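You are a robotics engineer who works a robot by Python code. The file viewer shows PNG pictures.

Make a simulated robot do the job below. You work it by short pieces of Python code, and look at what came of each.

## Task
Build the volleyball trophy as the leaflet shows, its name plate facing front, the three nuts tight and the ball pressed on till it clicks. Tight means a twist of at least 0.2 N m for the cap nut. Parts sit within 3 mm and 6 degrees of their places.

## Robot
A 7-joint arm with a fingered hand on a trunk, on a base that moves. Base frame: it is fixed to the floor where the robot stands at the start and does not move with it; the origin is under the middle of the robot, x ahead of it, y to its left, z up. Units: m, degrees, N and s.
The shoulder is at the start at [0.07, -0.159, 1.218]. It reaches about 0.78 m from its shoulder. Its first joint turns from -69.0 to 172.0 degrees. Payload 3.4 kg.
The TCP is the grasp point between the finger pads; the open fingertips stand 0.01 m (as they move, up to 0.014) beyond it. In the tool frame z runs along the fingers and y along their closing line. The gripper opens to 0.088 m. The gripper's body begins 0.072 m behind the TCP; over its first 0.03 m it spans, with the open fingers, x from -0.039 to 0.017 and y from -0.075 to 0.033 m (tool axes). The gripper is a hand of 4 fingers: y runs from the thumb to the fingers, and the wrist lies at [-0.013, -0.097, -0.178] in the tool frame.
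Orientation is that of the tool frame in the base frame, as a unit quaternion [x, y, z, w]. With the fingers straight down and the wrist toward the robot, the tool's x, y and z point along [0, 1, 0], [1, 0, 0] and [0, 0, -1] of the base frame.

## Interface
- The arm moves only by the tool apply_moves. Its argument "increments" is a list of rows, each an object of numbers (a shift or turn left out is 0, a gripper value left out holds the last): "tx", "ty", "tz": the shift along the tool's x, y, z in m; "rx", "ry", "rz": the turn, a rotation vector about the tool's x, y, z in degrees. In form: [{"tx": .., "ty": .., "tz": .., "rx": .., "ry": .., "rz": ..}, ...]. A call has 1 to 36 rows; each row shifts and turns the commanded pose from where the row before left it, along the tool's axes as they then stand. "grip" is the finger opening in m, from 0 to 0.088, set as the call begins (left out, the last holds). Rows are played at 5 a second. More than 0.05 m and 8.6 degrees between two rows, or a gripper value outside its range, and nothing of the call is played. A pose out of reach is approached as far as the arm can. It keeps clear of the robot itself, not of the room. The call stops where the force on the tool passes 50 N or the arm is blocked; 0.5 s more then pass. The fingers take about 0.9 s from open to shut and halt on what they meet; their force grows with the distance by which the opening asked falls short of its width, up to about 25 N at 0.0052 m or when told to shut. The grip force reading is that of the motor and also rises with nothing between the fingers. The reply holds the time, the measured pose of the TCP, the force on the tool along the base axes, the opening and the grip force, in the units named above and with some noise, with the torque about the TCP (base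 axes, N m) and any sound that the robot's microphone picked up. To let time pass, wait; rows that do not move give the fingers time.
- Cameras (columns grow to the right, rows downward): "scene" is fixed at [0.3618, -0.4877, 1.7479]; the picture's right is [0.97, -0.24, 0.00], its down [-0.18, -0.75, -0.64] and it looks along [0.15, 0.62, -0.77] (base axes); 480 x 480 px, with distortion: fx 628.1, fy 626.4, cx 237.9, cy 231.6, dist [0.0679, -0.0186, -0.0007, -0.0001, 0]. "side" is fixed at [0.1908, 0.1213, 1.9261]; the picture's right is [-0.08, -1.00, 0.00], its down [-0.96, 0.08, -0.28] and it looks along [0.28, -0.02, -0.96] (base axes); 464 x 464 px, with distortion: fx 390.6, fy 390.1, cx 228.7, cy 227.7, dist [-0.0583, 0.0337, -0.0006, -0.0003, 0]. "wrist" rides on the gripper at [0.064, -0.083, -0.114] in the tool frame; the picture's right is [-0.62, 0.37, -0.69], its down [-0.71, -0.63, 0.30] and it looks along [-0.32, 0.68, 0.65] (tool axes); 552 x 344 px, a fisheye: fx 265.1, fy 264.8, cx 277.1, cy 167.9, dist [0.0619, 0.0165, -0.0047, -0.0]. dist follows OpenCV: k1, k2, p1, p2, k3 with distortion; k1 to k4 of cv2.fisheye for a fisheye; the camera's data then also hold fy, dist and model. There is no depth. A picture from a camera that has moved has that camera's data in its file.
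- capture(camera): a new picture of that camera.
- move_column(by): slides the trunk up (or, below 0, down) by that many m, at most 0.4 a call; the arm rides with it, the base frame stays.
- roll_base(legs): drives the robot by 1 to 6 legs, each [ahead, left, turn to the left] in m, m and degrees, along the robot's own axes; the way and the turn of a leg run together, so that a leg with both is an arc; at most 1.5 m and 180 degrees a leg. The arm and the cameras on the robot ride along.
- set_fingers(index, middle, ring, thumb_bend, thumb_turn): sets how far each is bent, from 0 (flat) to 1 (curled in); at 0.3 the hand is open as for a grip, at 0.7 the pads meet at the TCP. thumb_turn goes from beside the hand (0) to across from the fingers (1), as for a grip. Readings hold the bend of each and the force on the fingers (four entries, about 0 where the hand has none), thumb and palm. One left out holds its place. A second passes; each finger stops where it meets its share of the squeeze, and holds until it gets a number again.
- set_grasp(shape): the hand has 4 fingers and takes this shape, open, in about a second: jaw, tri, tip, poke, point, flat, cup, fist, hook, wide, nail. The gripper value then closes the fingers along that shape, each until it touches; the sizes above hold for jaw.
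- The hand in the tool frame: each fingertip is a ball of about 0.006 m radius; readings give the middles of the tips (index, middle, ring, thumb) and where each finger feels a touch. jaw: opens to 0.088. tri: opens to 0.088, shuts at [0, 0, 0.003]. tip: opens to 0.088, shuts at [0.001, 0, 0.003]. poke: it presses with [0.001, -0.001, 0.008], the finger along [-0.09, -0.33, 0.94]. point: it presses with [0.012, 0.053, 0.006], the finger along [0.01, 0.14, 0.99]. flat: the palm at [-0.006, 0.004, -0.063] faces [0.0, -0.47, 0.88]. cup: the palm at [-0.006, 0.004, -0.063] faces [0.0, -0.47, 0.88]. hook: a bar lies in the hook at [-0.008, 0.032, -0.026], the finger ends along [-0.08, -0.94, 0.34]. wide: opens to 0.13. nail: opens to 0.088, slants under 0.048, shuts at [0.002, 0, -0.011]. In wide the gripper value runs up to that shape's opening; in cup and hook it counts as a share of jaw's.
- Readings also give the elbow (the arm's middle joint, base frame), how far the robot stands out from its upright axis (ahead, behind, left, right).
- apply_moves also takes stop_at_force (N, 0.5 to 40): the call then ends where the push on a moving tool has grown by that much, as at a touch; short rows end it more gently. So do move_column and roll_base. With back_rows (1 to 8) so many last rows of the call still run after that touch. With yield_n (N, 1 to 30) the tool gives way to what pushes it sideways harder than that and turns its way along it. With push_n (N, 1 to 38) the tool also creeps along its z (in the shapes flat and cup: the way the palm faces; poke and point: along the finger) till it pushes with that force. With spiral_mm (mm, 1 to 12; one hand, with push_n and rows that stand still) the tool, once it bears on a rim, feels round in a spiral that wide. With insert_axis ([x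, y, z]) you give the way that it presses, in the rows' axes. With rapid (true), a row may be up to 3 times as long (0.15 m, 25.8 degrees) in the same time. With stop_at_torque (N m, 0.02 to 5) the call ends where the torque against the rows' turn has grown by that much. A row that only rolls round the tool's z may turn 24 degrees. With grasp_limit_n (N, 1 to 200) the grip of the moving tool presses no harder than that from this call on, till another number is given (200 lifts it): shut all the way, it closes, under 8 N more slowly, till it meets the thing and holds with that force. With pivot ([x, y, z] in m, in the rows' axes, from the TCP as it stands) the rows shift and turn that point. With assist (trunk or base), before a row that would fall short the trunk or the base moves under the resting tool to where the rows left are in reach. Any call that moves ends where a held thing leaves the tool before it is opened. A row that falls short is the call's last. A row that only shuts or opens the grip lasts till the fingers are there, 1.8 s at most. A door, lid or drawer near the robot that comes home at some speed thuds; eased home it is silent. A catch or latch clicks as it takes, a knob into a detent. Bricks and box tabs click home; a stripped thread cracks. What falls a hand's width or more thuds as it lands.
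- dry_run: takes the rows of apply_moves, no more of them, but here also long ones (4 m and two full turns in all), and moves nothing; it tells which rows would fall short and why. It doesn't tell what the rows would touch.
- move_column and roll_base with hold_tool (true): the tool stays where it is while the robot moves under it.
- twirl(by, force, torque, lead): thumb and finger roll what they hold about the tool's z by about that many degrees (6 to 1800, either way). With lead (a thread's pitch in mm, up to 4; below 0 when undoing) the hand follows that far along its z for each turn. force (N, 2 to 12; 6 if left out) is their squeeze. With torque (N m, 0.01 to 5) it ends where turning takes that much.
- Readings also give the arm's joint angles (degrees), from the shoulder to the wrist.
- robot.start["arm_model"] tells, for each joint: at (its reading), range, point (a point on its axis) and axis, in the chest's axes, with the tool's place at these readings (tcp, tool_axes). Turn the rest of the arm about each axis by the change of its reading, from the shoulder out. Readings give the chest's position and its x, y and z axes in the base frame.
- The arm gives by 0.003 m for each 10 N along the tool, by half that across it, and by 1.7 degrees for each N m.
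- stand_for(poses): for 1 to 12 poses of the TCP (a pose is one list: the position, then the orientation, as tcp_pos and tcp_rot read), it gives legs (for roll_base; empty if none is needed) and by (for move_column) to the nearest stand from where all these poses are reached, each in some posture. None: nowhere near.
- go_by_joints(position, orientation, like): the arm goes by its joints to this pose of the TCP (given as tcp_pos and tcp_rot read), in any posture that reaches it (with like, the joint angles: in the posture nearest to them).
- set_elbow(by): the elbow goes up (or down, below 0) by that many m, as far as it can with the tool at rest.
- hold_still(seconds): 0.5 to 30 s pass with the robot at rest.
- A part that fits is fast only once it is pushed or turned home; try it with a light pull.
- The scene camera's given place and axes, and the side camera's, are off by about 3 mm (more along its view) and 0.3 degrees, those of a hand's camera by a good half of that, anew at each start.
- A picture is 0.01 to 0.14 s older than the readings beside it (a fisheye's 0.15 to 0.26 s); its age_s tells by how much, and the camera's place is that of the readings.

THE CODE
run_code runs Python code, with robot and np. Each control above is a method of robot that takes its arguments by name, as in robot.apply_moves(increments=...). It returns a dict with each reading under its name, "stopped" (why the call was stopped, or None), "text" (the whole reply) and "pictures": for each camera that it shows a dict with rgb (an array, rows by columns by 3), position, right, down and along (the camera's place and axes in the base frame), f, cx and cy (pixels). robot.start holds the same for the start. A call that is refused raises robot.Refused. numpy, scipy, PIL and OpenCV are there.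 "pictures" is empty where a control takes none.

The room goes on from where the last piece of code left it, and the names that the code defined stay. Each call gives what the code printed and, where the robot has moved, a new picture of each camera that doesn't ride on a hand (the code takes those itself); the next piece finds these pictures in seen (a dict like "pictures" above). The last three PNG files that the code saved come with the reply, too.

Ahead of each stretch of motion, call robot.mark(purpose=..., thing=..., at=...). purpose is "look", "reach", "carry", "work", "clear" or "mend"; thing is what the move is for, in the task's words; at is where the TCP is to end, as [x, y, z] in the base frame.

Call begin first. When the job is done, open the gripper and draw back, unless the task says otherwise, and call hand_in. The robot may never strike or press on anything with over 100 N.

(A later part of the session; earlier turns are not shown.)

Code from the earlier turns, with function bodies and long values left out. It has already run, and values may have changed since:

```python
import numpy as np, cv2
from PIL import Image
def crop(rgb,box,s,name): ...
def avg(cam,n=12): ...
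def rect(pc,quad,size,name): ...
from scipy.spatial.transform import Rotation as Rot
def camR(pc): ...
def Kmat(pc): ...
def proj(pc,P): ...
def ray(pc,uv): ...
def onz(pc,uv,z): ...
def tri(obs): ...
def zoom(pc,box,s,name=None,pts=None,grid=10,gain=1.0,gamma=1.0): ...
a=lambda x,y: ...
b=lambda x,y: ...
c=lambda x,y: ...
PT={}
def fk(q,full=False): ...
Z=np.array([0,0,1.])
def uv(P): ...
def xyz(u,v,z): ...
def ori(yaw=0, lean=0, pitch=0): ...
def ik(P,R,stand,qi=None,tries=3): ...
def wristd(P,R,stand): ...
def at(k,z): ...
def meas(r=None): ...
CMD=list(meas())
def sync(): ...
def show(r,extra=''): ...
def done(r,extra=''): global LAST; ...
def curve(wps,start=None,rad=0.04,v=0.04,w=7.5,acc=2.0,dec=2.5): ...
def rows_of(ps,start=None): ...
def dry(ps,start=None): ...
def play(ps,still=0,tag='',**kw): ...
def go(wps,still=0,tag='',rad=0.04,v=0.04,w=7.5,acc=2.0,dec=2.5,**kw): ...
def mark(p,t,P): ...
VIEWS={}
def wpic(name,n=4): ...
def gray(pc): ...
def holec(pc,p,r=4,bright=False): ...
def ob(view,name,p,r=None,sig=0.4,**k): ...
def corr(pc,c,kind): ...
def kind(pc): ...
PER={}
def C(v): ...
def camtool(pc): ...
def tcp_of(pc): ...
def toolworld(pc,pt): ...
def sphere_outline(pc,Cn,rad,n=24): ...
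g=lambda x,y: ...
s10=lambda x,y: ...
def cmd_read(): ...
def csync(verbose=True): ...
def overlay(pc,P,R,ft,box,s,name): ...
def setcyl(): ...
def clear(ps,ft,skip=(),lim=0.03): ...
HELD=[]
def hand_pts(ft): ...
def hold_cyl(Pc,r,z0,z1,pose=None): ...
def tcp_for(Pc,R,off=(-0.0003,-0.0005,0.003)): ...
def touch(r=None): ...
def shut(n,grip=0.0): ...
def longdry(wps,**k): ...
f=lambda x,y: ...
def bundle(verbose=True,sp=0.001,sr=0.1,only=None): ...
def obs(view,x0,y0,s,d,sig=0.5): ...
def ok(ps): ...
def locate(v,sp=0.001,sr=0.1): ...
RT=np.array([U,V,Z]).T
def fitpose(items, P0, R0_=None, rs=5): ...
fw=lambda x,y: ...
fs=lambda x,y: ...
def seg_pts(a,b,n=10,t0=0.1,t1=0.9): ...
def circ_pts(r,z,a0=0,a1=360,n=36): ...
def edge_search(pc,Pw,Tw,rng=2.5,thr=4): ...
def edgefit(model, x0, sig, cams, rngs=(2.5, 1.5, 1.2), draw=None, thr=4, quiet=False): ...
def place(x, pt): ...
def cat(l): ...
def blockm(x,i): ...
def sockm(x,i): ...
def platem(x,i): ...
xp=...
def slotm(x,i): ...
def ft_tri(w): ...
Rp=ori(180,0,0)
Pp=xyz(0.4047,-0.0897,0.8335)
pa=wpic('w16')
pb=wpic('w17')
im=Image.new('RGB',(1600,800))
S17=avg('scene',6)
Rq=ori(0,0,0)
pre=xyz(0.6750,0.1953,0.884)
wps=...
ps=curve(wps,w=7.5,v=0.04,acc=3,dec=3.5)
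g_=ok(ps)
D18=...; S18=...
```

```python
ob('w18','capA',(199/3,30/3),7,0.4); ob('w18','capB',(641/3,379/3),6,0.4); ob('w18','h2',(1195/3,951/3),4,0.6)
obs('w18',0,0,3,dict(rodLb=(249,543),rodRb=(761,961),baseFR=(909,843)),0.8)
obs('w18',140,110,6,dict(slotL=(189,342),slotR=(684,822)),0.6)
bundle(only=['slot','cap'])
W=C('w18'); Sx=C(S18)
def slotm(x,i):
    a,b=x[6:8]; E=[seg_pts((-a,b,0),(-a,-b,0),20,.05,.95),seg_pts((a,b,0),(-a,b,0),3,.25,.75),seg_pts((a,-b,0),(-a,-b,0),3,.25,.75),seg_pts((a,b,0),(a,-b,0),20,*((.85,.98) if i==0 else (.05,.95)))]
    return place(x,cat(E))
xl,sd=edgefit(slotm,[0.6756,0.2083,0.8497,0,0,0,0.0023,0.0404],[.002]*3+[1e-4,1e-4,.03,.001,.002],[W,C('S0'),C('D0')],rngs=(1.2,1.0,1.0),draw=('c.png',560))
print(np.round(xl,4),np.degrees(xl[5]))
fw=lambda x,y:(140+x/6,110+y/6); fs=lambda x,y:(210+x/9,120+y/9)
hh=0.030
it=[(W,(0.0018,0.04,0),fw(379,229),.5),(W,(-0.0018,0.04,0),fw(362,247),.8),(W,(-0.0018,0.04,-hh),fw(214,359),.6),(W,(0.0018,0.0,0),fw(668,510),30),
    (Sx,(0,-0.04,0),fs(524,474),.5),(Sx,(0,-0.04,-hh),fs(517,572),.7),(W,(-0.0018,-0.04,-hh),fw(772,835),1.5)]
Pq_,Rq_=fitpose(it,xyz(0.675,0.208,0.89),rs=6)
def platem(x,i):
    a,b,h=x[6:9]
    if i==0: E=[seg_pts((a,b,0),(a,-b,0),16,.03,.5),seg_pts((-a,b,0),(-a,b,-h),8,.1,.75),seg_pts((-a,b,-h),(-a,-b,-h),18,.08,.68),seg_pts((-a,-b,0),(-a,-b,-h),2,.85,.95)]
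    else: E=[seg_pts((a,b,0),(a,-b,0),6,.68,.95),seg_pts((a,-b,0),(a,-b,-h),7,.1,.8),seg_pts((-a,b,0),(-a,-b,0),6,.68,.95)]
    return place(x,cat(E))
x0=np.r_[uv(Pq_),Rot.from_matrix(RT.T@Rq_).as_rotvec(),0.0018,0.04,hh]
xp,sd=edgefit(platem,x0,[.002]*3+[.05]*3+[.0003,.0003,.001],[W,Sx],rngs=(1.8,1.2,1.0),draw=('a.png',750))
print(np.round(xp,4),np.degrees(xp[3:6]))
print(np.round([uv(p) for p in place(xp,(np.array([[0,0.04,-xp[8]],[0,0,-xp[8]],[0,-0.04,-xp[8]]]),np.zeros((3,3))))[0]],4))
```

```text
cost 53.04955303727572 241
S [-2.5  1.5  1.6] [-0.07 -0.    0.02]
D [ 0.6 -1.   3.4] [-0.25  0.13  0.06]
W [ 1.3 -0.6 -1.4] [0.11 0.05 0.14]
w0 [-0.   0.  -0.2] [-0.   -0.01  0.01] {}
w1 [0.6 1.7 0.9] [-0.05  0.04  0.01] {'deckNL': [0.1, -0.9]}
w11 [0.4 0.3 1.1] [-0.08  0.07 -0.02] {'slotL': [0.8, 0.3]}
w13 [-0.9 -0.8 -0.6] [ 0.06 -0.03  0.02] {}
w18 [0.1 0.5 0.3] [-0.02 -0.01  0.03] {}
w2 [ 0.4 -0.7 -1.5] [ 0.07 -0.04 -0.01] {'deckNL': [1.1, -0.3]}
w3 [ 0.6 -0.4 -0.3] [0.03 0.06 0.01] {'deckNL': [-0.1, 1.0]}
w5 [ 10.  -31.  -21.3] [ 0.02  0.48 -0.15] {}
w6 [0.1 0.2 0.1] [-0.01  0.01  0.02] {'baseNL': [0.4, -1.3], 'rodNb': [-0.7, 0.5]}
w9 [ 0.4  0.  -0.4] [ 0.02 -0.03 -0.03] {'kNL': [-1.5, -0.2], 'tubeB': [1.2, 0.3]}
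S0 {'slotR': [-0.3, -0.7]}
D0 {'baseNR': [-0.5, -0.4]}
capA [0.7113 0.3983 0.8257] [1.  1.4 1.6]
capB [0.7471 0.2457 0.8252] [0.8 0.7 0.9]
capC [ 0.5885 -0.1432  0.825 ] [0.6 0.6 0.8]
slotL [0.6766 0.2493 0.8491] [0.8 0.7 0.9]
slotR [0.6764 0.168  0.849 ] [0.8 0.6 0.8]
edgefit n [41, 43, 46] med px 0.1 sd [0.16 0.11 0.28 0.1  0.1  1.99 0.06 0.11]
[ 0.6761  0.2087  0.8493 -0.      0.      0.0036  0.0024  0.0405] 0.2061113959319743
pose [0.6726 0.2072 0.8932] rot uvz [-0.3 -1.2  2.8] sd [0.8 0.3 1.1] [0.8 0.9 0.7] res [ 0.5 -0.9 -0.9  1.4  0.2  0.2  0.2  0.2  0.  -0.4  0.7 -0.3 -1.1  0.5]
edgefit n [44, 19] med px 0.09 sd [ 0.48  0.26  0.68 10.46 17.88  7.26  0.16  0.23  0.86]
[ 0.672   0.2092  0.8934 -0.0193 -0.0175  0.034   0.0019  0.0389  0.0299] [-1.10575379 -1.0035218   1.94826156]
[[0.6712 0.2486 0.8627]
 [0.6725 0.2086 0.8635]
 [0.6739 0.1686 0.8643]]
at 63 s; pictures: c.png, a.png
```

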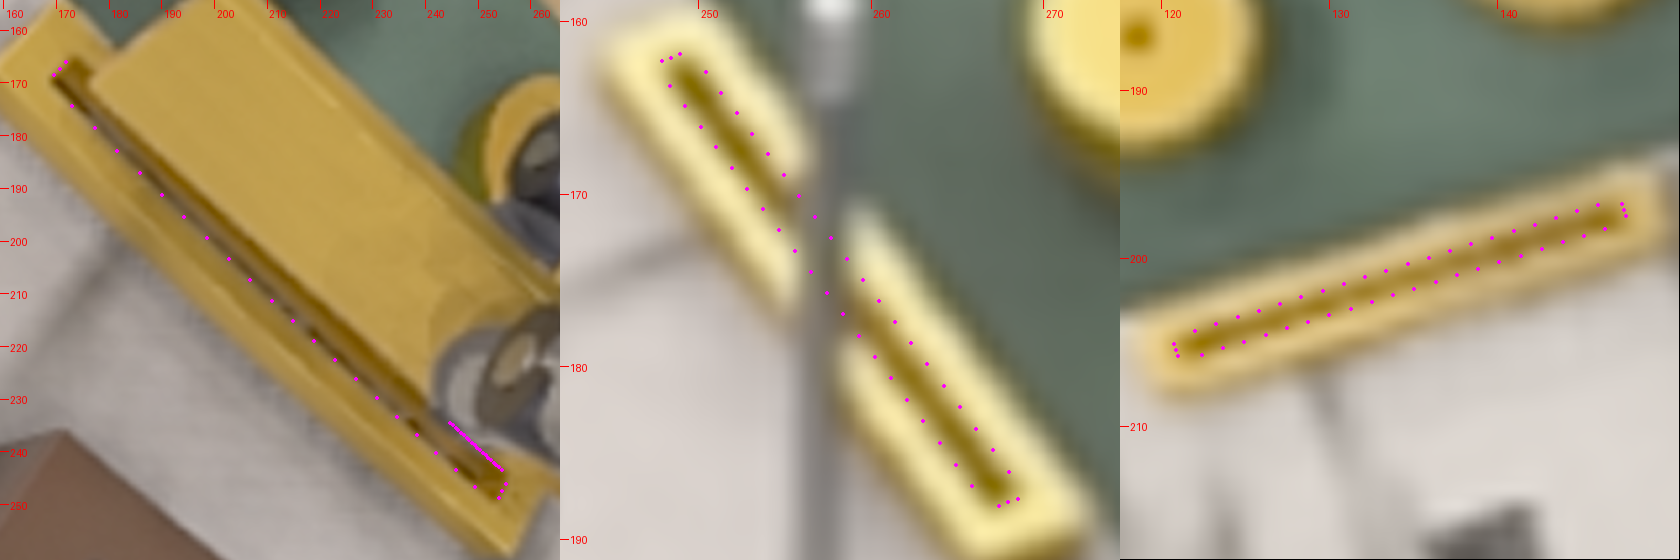

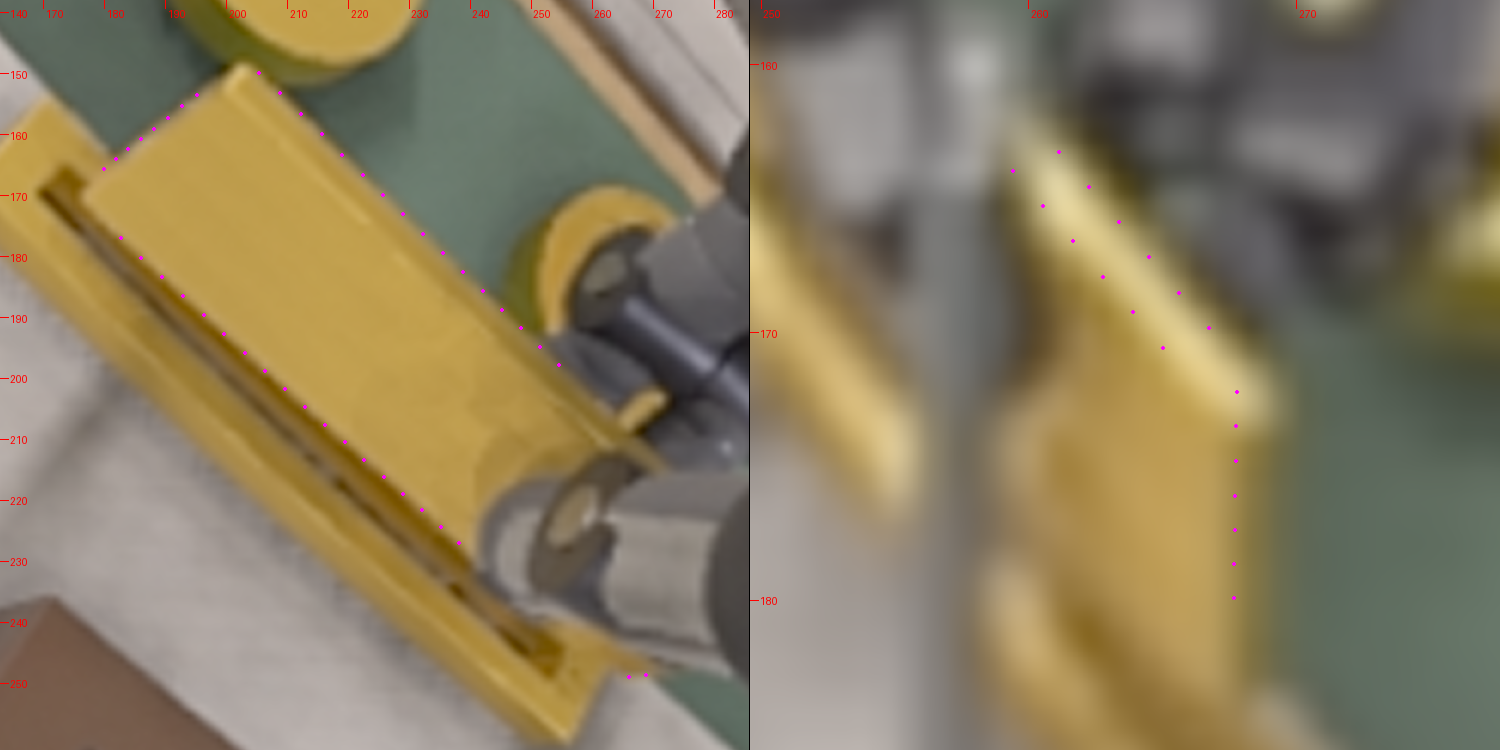

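```python
def true_tcp(v):
    pc=VIEWS[v]; return tcp_of(corr(pc,PER.get(v,np.zeros(6)),0))
Pt,Rt_=true_tcp('w18'); print('tcp',uv(Pt),'cmd',uv(CMD[0]),'pick tcp',uv(tcp_of(VIEWS['w16'])[0]),uv(tcp_of(VIEWS['w17'])[0]))
G=Pt+Rt_@np.array([0,0.0003,0.003]); print('grasp pt',uv(G))
def platem2(y,i):
    # y: grasp point uvz, rot(3), a,b,h, gv, gz (grasp point in plate frame)
    R=Rot.from_rotvec(y[3:6]).as_matrix(); c=y[:3]-R@np.array([0,y[9],y[10]])
    x=np.r_[c,y[3:9]]; a,b,h=x[6:9]
    if i==0: E=[seg_pts((a,b,0),(a,-b,0),16,.03,.5),seg_pts((-a,b,0),(-a,b,-h),8,.1,.75),seg_pts((-a,b,-h),(-a,-b,-h),18,.08,.68),seg_pts((-a,b,0),(a,b,0),2,.3,.7)]
    else: E=[seg_pts((a,b,0),(a,-b,0),6,.68,.95),seg_pts((a,-b,0),(a,-b,-h),7,.1,.8),seg_pts((-a,b,0),(-a,-b,0),6,.68,.95)]
    return place(x,cat(E))
y0=np.r_[uv(G),np.radians([-2,0,1.5]),0.0018,0.0398,0.030,-0.013,-0.0098]
for cams in ([W],[W,Sx]):
    y,sd=edgefit(platem2,y0,[.0004]*3+[.06]*3+[.0002,.0003,.001,.0008,.0006],cams,rngs=(2.5,1.5,1.0),draw=('a.png',750))
    R=Rot.from_rotvec(y[3:6]).as_matrix(); c=y[:3]-R@np.array([0,y[9],y[10]])
    print(np.round(y,4),np.round(np.degrees(y[3:6]),1)); print(np.round([c+R@np.array([0,s*y[7],-y[8]]) for s in (1,0,-1)],4))
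zoom(C(D18),(105,175,165,225),15,'b.png',gamma=0.8)
```

```text
tcp [0.6744615  0.19496146 0.88313515] cmd [0.675  0.1953 0.884 ] pick tcp [ 0.40551951 -0.08995895  0.83356528] [ 0.40557849 -0.09030335  0.85224116]
grasp pt [0.6747457  0.19495932 0.88013361]
edgefit n [43] med px 0.09 sd [ 0.44  0.37  0.43 10.95 24.    7.86  0.2   0.29  0.93  0.44  0.66]
[ 0.6749  0.1949  0.8803 -0.0174  0.012   0.0348  0.0018  0.0398  0.0299
 -0.0129 -0.0101] [-1.   0.7  2. ]
[[0.6729 0.2472 0.8596]
 [0.6742 0.2074 0.8602]
 [0.6756 0.1677 0.8609]]
edgefit n [42, 19] med px 0.09 sd [ 0.47  0.37  0.4  10.78 26.4   7.47  0.14  0.32  1.3   0.45  0.92]
[ 0.672   0.195   0.8802 -0.025  -0.0066  0.0311  0.0019  0.0397  0.0294
 -0.0132 -0.0144] [-1.4 -0.4  1.8]
[[0.6705 0.2475 0.8639]
 [0.6717 0.2078 0.8648]
 [0.6729 0.1681 0.8658]]
at 63 s; pictures: a.png, b.png
```

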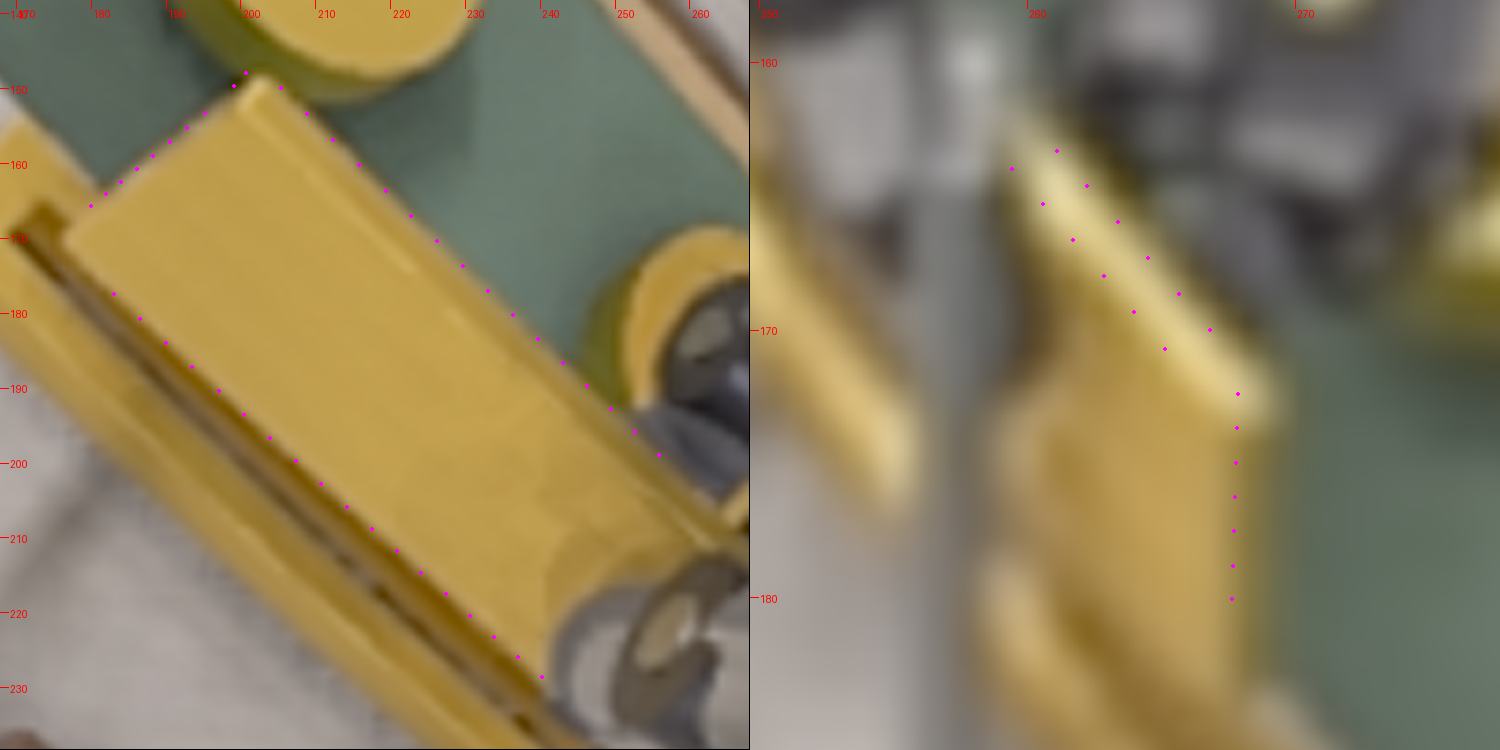

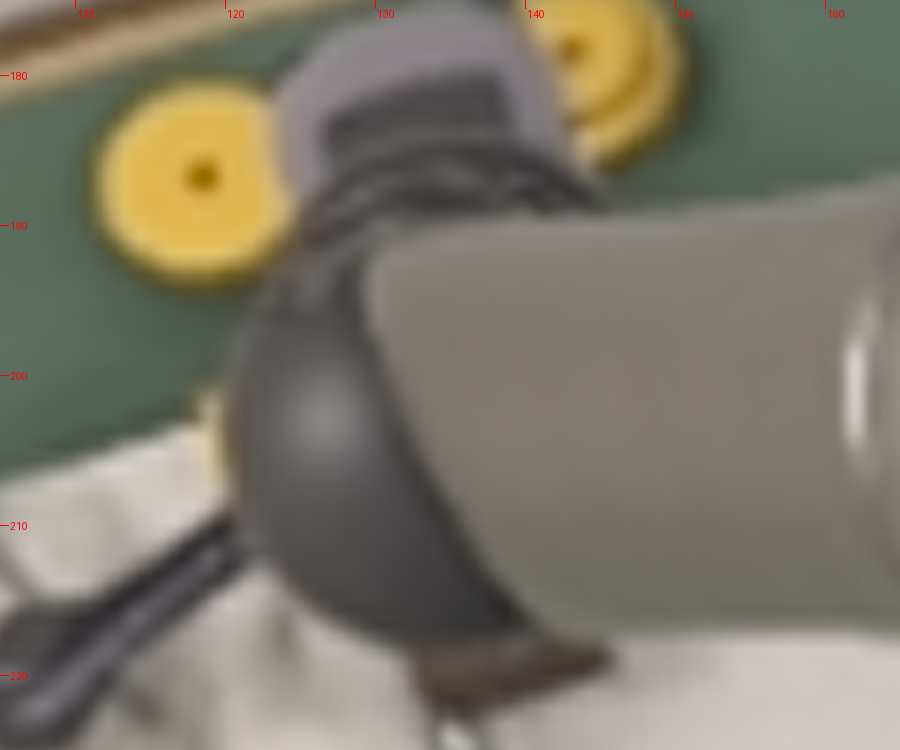

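```python
def about(pose,pivot,rv_uvz_deg,shift):
    P,R=pose; Q=Rot.from_rotvec(RT@np.radians(rv_uvz_deg)).as_matrix()
    return (pivot+Q@(P-pivot)+shift,Q@R)
piv=xyz(0.6742,0.2074,0.8602)
tgt=about(CMD,piv,[1.0,-0.5,-1.85],xyz(0.0019,0.0013,-0.0078))
go([tgt],v=0.005,still=2,acc=1,dec=1)
pc=wpic('w19')
for n,r_ in (('capA',7),('capB',6)): ob('w19',n,proj(C('w19'),PT[n])[0],r_,0.4)
locate('w19'); W=C('w19')
xl2,sd=edgefit(slotm,xl,[.001,.001,1e-4,1e-4,1e-4,.01,1e-4,1e-4],[W],rngs=(2,1.2,1.0),draw=('c.png',700)); print(np.round(xl2,4),np.degrees(xl2[5]))
Pt,Rt_=true_tcp('w19'); G=Pt+Rt_@np.array([0,0.0003,0.003]); print(uv(G))
y0=np.r_[uv(G),0,0,0,0.0018,0.0398,0.030,-0.013,-0.010]
y,sd=edgefit(platem2,y0,[.0004]*3+[.04]*3+[.0002,.0003,.001,.0008,.0006],[W],rngs=(2.5,1.5,1.0),draw=('a.png',900))
R=Rot.from_rotvec(y[3:6]).as_matrix(); c=y[:3]-R@np.array([0,y[9],y[10]])
print(np.round(y,4),np.round(np.degrees(y[3:6]),1)); print(np.round([c+R@np.array([0,s*y[7],-y[8]]) for s in (1,0,-1)],4))
```

```text
t 63.7 uvz [0.676  0.1951 0.8758] err mm [-0.3 -1.1 -0.2] deg [ 0.04  0.3  -0.04] F [-0.  -0.2 -0.3] T [0.01, -0.03, -0.02] w 0.0 ff 4.3 [2.8, 2.7, 0.0, 0.0, 5.4, 0.0] q [115.2, 14.4, 31.3, 94.0, 60.8, 32.6, -75.2] stop None ['mean force: [-0.06, 0.24, -0.15]', 'touch: [[0.0066, 0.002, 0.0028], [-0.0082, 0.0024, 0.0028], -, [0.0005, -0.002, 0.0031]]', "joints allow a turn about the tool's z of: [110.0, -120.0]"]
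locate w19 [ 0.5  0.8 -0.2] [-0.01  0.02 -0.03] {'capA': [-0.1, 0.0], 'capB': [0.2, 0.0]}
edgefit n [38] med px 0.1 sd [0.1  0.11 0.1  0.1  0.1  2.55 0.09 0.08]
[ 0.6761  0.2088  0.8493 -0.      0.      0.0017  0.0027  0.0406] 0.09585231793431151
[0.6760981  0.19570486 0.87300013]
edgefit n [44] med px 0.1 sd [ 0.32  0.38  0.37 11.05 21.35  7.72  0.19  0.29  0.87  0.46  0.48]
[ 6.761e-01  1.956e-01  8.730e-01 -4.180e-02 -1.000e-04  2.060e-02
  1.800e-03  3.980e-02  2.990e-02 -1.270e-02 -1.000e-02] [-2.4 -0.   1.2]
[[0.675  0.2473 0.8509]
 [0.6759 0.2075 0.8526]
 [0.6767 0.1678 0.8542]]
at 64 s; pictures: scene, side, c.png, a.png
```

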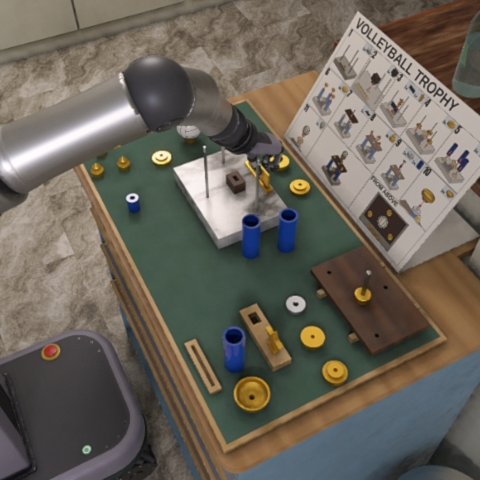

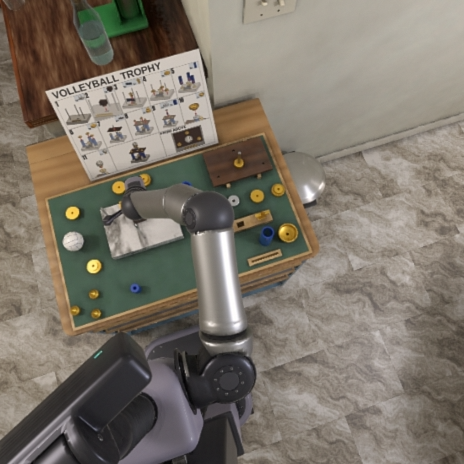

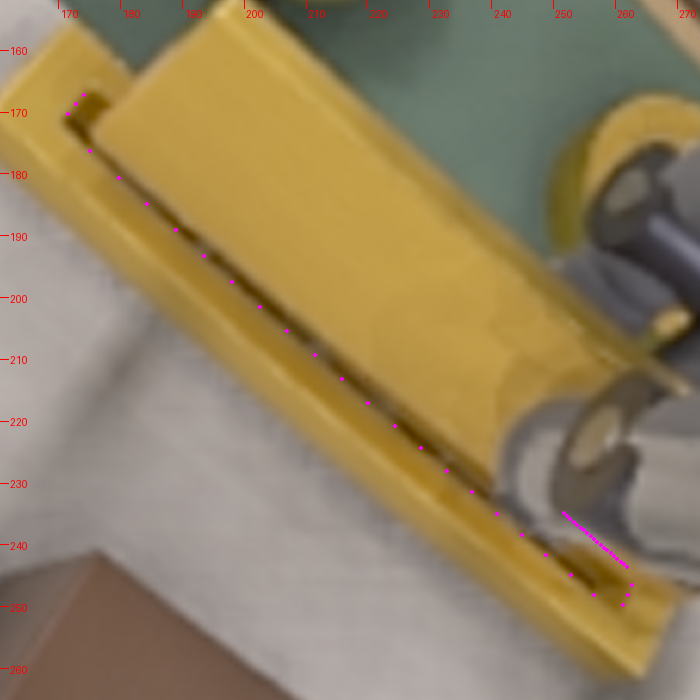

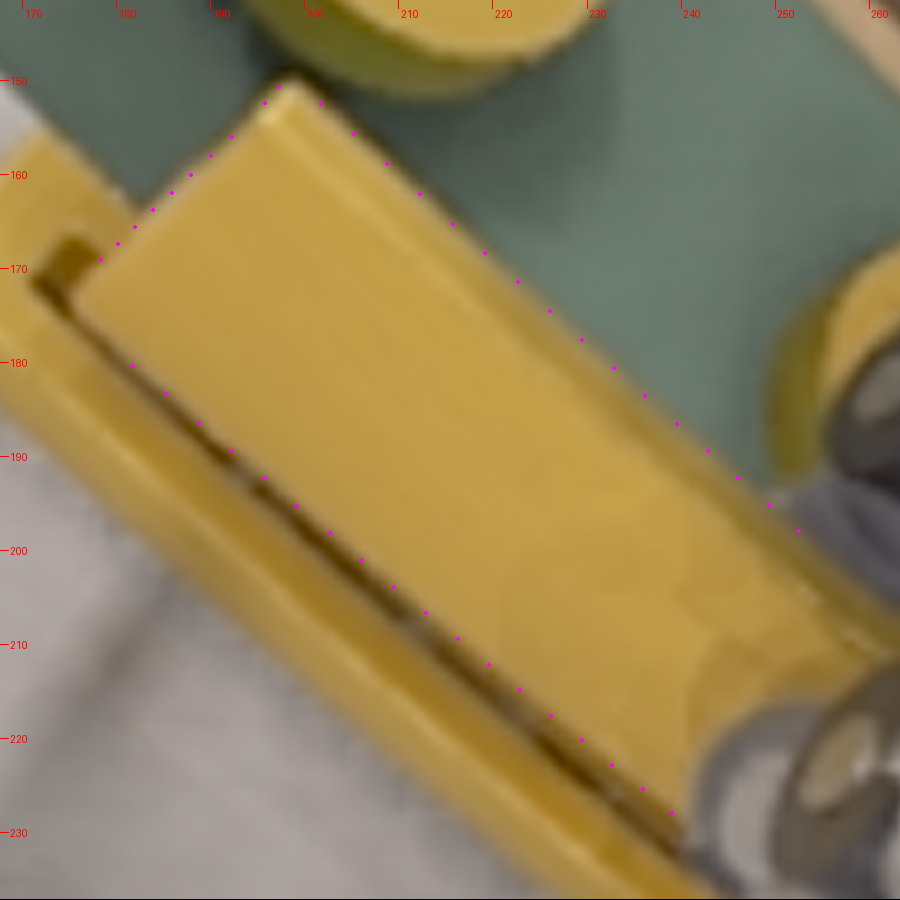

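```python
piv=xyz(0.6759,0.2075,0.8526)
t1=about(CMD,piv,[2.2,0,-1.0],xyz(0.0002,0.0013,-0.001))
ps=[t1]+[(t1[0]-Z*z,t1[1]) for z in (0.001,0.003,0.005,0.007,0.009,0.0105,0.0115)]
r=play(ps,still=1,stop_at_force=2.5); print(touch())
pc=wpic('w20'); S20=avg('scene',6)
zoom(pc,(150,110,330,290),5,'a.png',gamma=0.7); zoom(C(S20),(220,140,290,210),10,'b.png',gamma=0.8)
```

```text
t 65.3 uvz [0.6773 0.1957 0.872 ] err mm [ 1.  -0.9  9. ] deg [ 0.07  0.41 -0.08] F [-0.3  0.4  0.8] T [0.0, 0.02, -0.01] w 0.0 ff 4.6 [2.7, 3.0, 0.1, 0.0, 6.0, 0.1] q [114.3, 15.6, 31.7, 94.0, 59.0, 31.8, -72.8] stop stopped in row 5: the force on the tool changed by as much as was asked; the commanded pose now lies on the row's line, as far along as the tool got ['touch: [[0.0068, 0.0019, 0.0037], [-0.0081, 0.0016, 0.0033], -, [0.0001, -0.002, 0.0031]]', "joints allow a turn about the tool's z of: [110.0, -120.0]", "stopped in row 5: the force on the tool changed by as much as was asked; the commanded pose now lies on the row's line, as far along as the tool got"]
['fingertips: [[0.0074, 0.0065, 0.0028], [-0.0081, 0.0056, 0.0026], [-0.021, -0.0035, -0.0538], [0.0003, -0.0056, 0.003]]', 'touch: [[0.0068, 0.0019, 0.0037], [-0.0081, 0.0016, 0.0033], -, [0.0001, -0.002, 0.0031]]']
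at 65 s; pictures: scene, side, a.png, b.png
```

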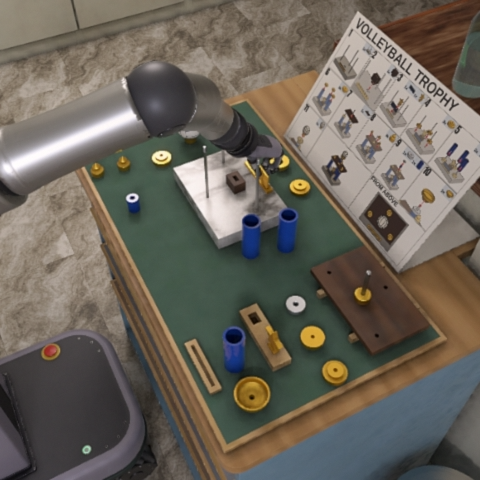

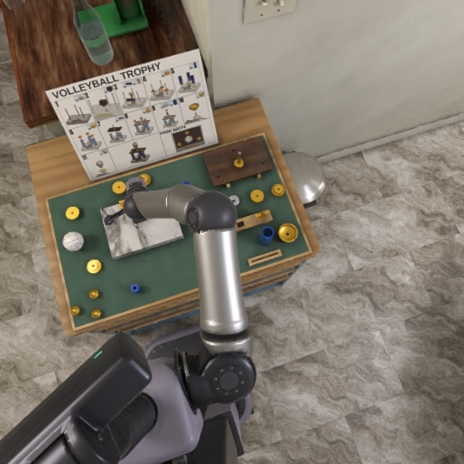

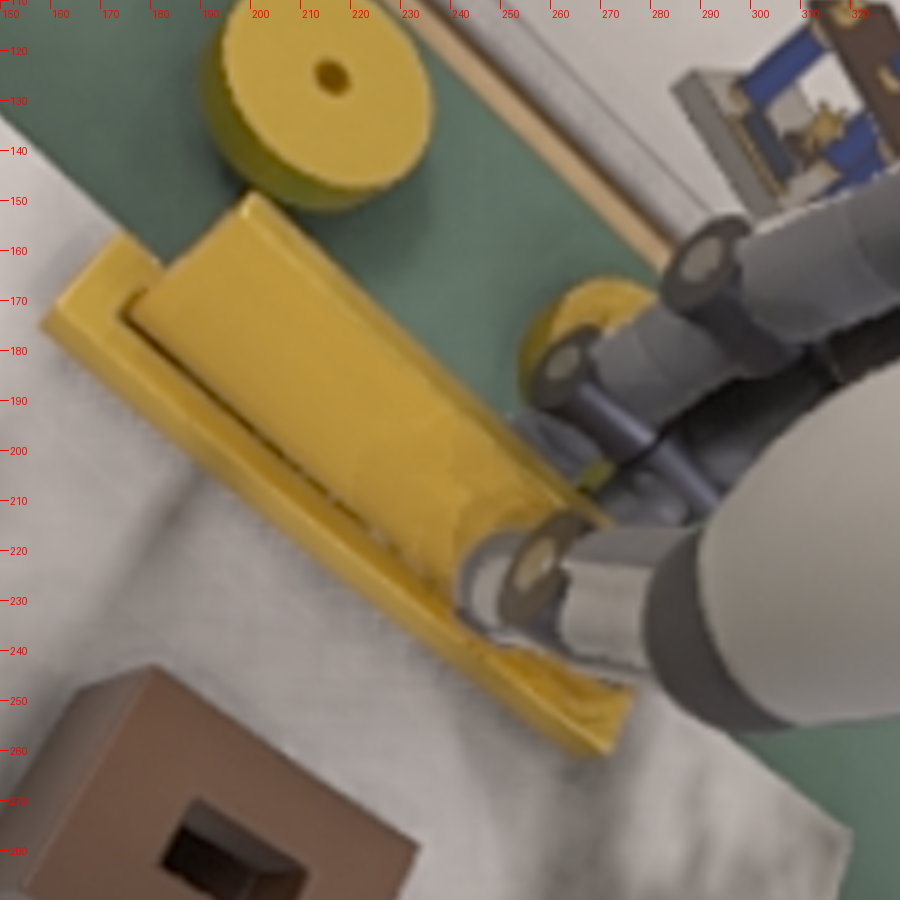

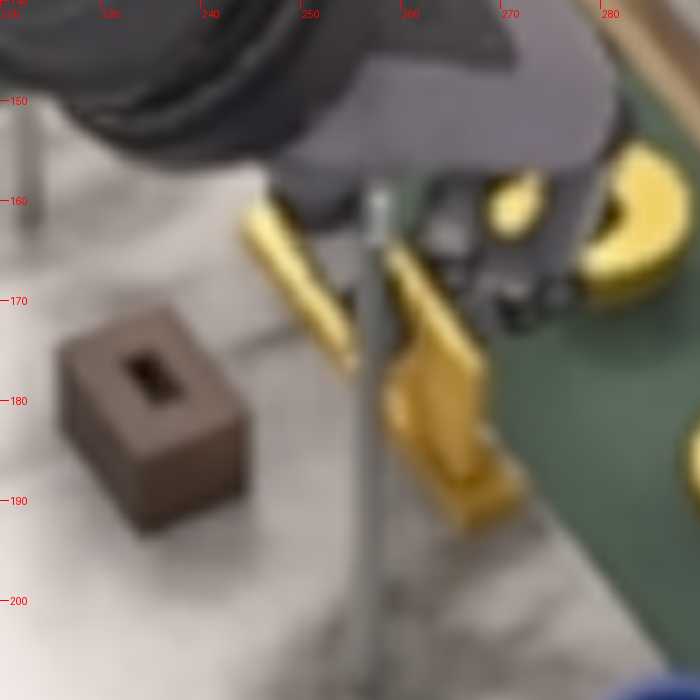

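```python
csync()
for n,r_ in (('capA',7),('capB',6)): ob('w20',n,proj(C('w20'),PT[n])[0],r_,0.4)
locate('w20'); W=C('w20')
def railm(x,i):
    a,b=x[6:8]; return place(x,cat([seg_pts((-a,b,0),(-a,-b,0),20,.05,.95),seg_pts((a,b,0),(-a,b,0),5,.15,.85),seg_pts((a,-b,0),(-a,-b,0),5,.15,.85)]))
def slotm2(x,i):
    a,b=x[6:8]; return place(x,cat([seg_pts((-a,b,0),(-a,-b,0),20,.03,.55),seg_pts((a,b,0),(-a,b,0),3,.3,.75)]))
xl2,sd=edgefit(slotm2,xl,[.001,.001,1e-4,1e-4,1e-4,.005,1e-5,1e-5],[W],rngs=(1.2,1.0,1.0)); print(np.round(xl2,4),np.degrees(xl2[5]))
box=np.vstack([seg_pts((s*xl[6],xl[7],0),(s*xl[6],-xl[7],0),17,0,1)[0] for s in(1,-1)])
pts=place(xl2,(box,box))[0]
zoom(W,(165,145,285,265),9,'a.png',pts=pts,gamma=0.9)
zoom(W,(165,145,285,265),9,'b.png',gamma=0.9)
def platem3(x,i):
    a,b,h=x[6:9]  # origin: bottom centre
    if i==0: E=[seg_pts((a,b,h),(a,-b,h),16,.03,.5),seg_pts((-a,b,h),(-a,b,0),8,.1,.85),seg_pts((-a,b,0),(-a,-b,0),18,.05,.6),seg_pts((-a,b,h),(a,b,h),2,.3,.7)]
    return place(x,cat(E))
x,sd=edgefit(platem3,[0.6765,0.2088,0.8495,0,0,0,0.0018,0.0398,0.030],[.002,.002,.0002,.003,.05,.05,.0001,.0001,.0005],[W],rngs=(1.5,1.0,1.0),draw=('c.png',900))
print(np.round(x,4),np.degrees(x[3:6]))
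```

```text
csync [-1.3  0.5 -0.3] [-0.15 -0.3  -0.  ] 0.001 20
locate w20 [-0.8  0.8 -0.1] [-0.02 -0.03 -0.02] {'capA': [-0.0, 0.0], 'capB': [-0.1, 0.1]}
edgefit n [23] med px 0.06 sd [0.11 0.12 0.1  0.1  0.1  4.08 0.01 0.01]
[ 0.6755  0.2086  0.8493  0.      0.     -0.0106  0.0024  0.0405] -0.6063373382441224
edgefit n [42] med px 0.1 sd [ 0.19  0.15  0.2   2.87 15.4   4.79  0.1   0.1   0.48]
[ 6.758e-01  2.085e-01  8.495e-01 -1.000e-04  1.450e-02 -2.050e-02
  1.800e-03  3.980e-02  3.000e-02] [-0.00470638  0.83227302 -1.17218933]
at 65 s; pictures: scene, side, a.png, b.png, c.png
```

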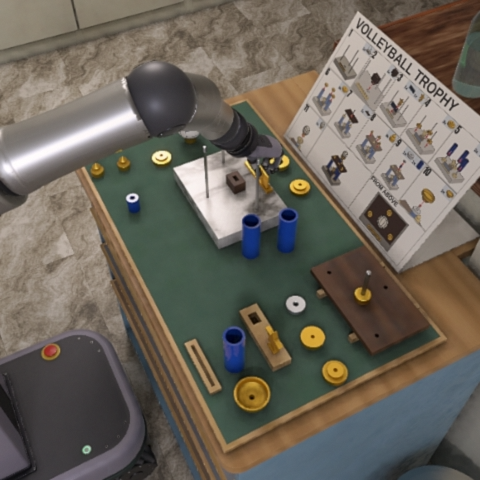

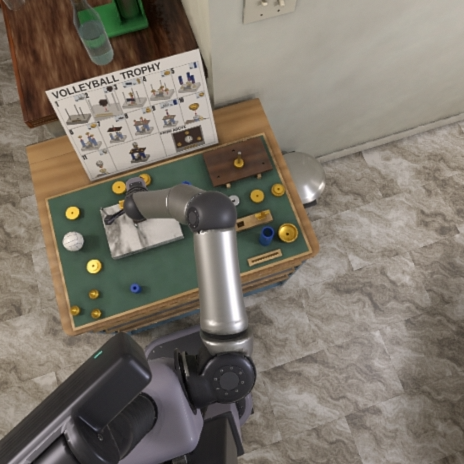

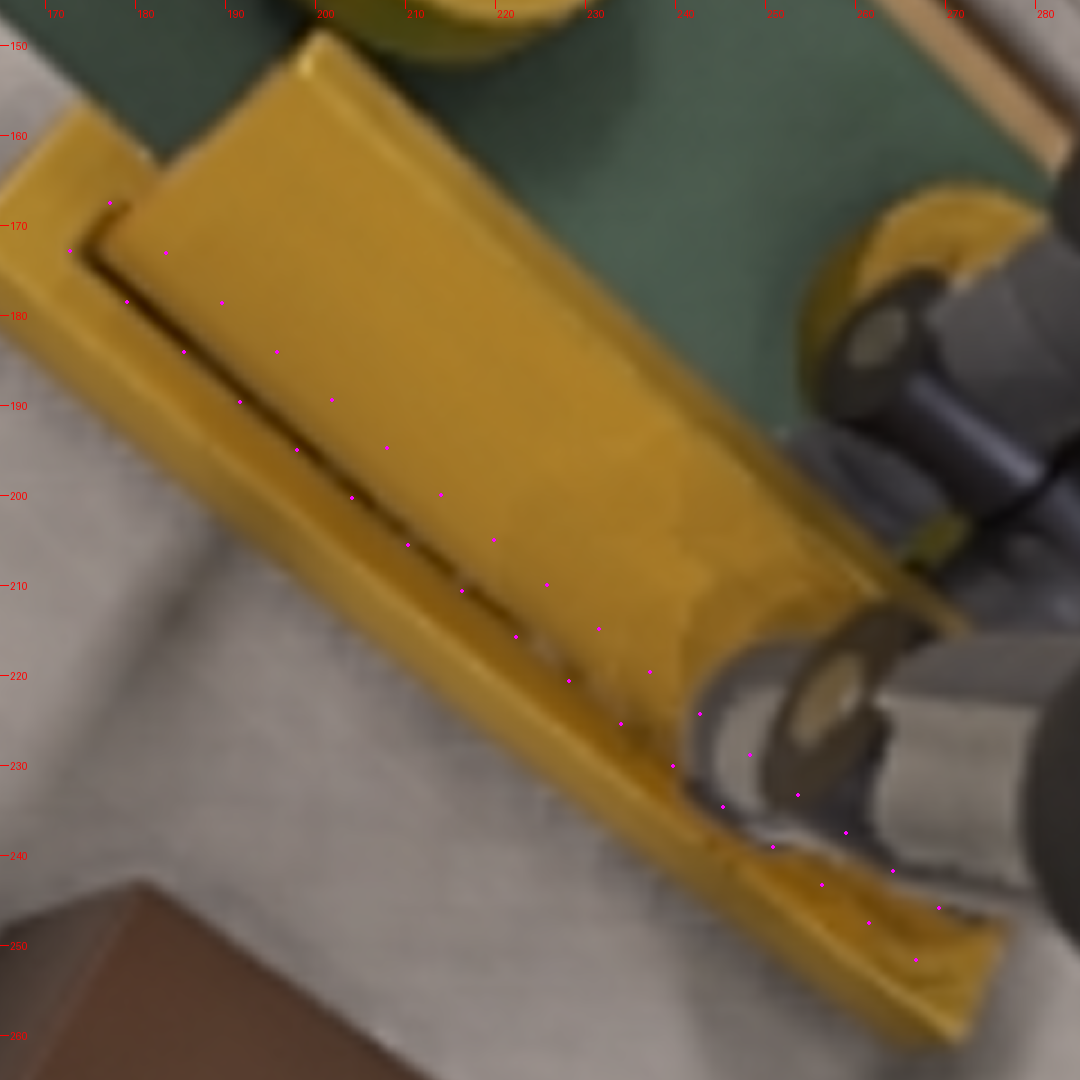

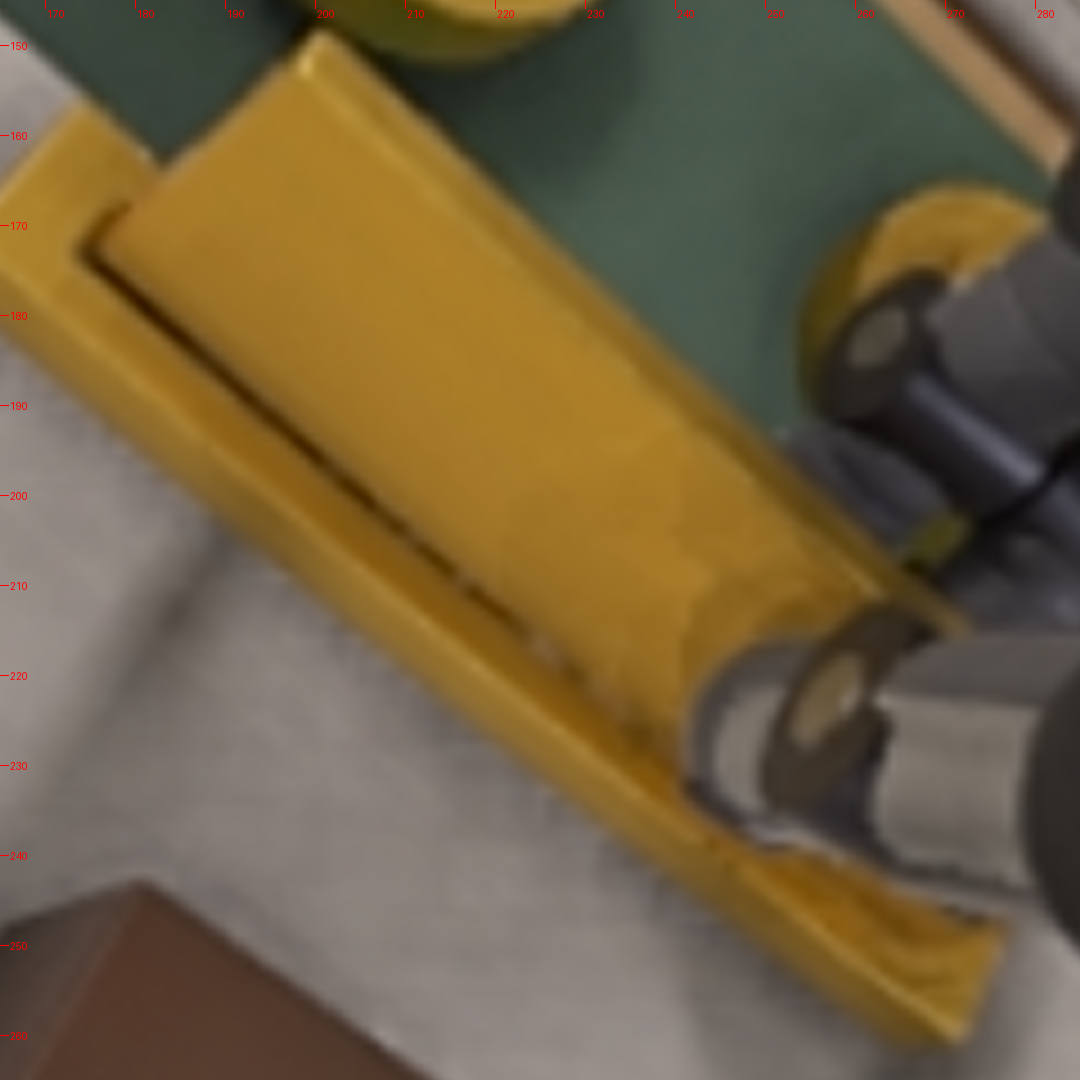

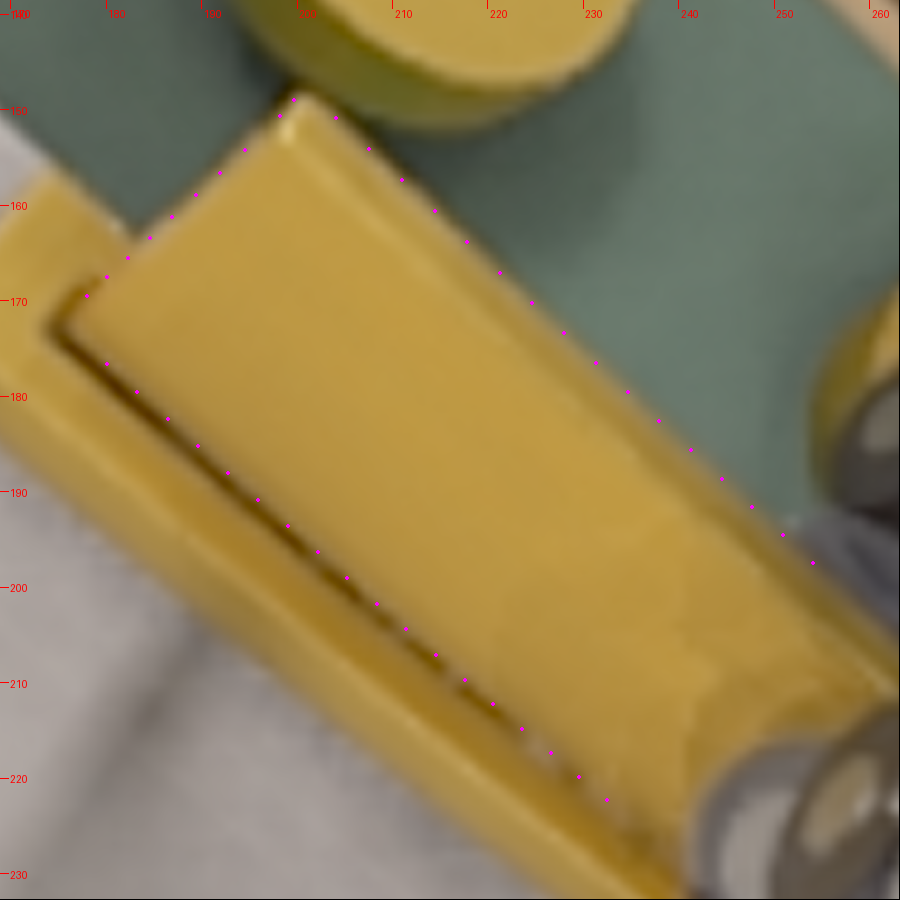

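```python
piv=xyz(0.6758,0.2085,0.8495)
t1=about(CMD,piv,[0,0,1.3],xyz(0.0003,0.0,0.0006))
ps=[t1,t1]+[(t1[0]-Z*z,t1[1]) for z in (0.001,0.0025,0.004,0.006,0.008,0.0095)]
r=play(ps,still=1,stop_at_force=3); print(touch())
pc=wpic('w21'); S21=avg('scene',6)
zoom(pc,(165,135,295,265),8,'a.png',gamma=0.9); zoom(C(S21),(220,140,290,210),10,'b.png',gamma=0.8)
```

```text
t 67.3 uvz [0.6773 0.1949 0.8707] err mm [ 0.8 -1.4  7.9] deg [-0.04  0.13  0.16] F [-0.5  0.4  0.5] T [-0.06, 0.01, 0.04] w 0.0 ff 4.5 [2.6, 3.4, 0.0, 0.0, 6.0, 0.1] q [113.8, 15.7, 31.5, 93.7, 57.6, 30.8, -73.0] stop stopped in row 8: the force on the tool changed by as much as was asked; the commanded pose now lies on the row's line, as far along as the tool got ['touch: [[0.0065, 0.0019, 0.0028], [-0.0078, 0.0016, 0.0027], -, [0.0003, -0.0024, 0.0029]]', "joints allow a turn about the tool's z of: [110.0, -120.0]", "stopped in row 8: the force on the tool changed by as much as was asked; the commanded pose now lies on the row's line, as far along as the tool got"]
['fingertips: [[0.0074, 0.0065, 0.0028], [-0.0081, 0.0056, 0.0026], [-0.021, -0.0035, -0.0538], [0.0003, -0.0056, 0.003]]', 'touch: [[0.0065, 0.0019, 0.0028], [-0.0078, 0.0016, 0.0027], -, [0.0003, -0.0024, 0.0029]]']
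at 67 s; pictures: scene, side, a.png, b.png
```

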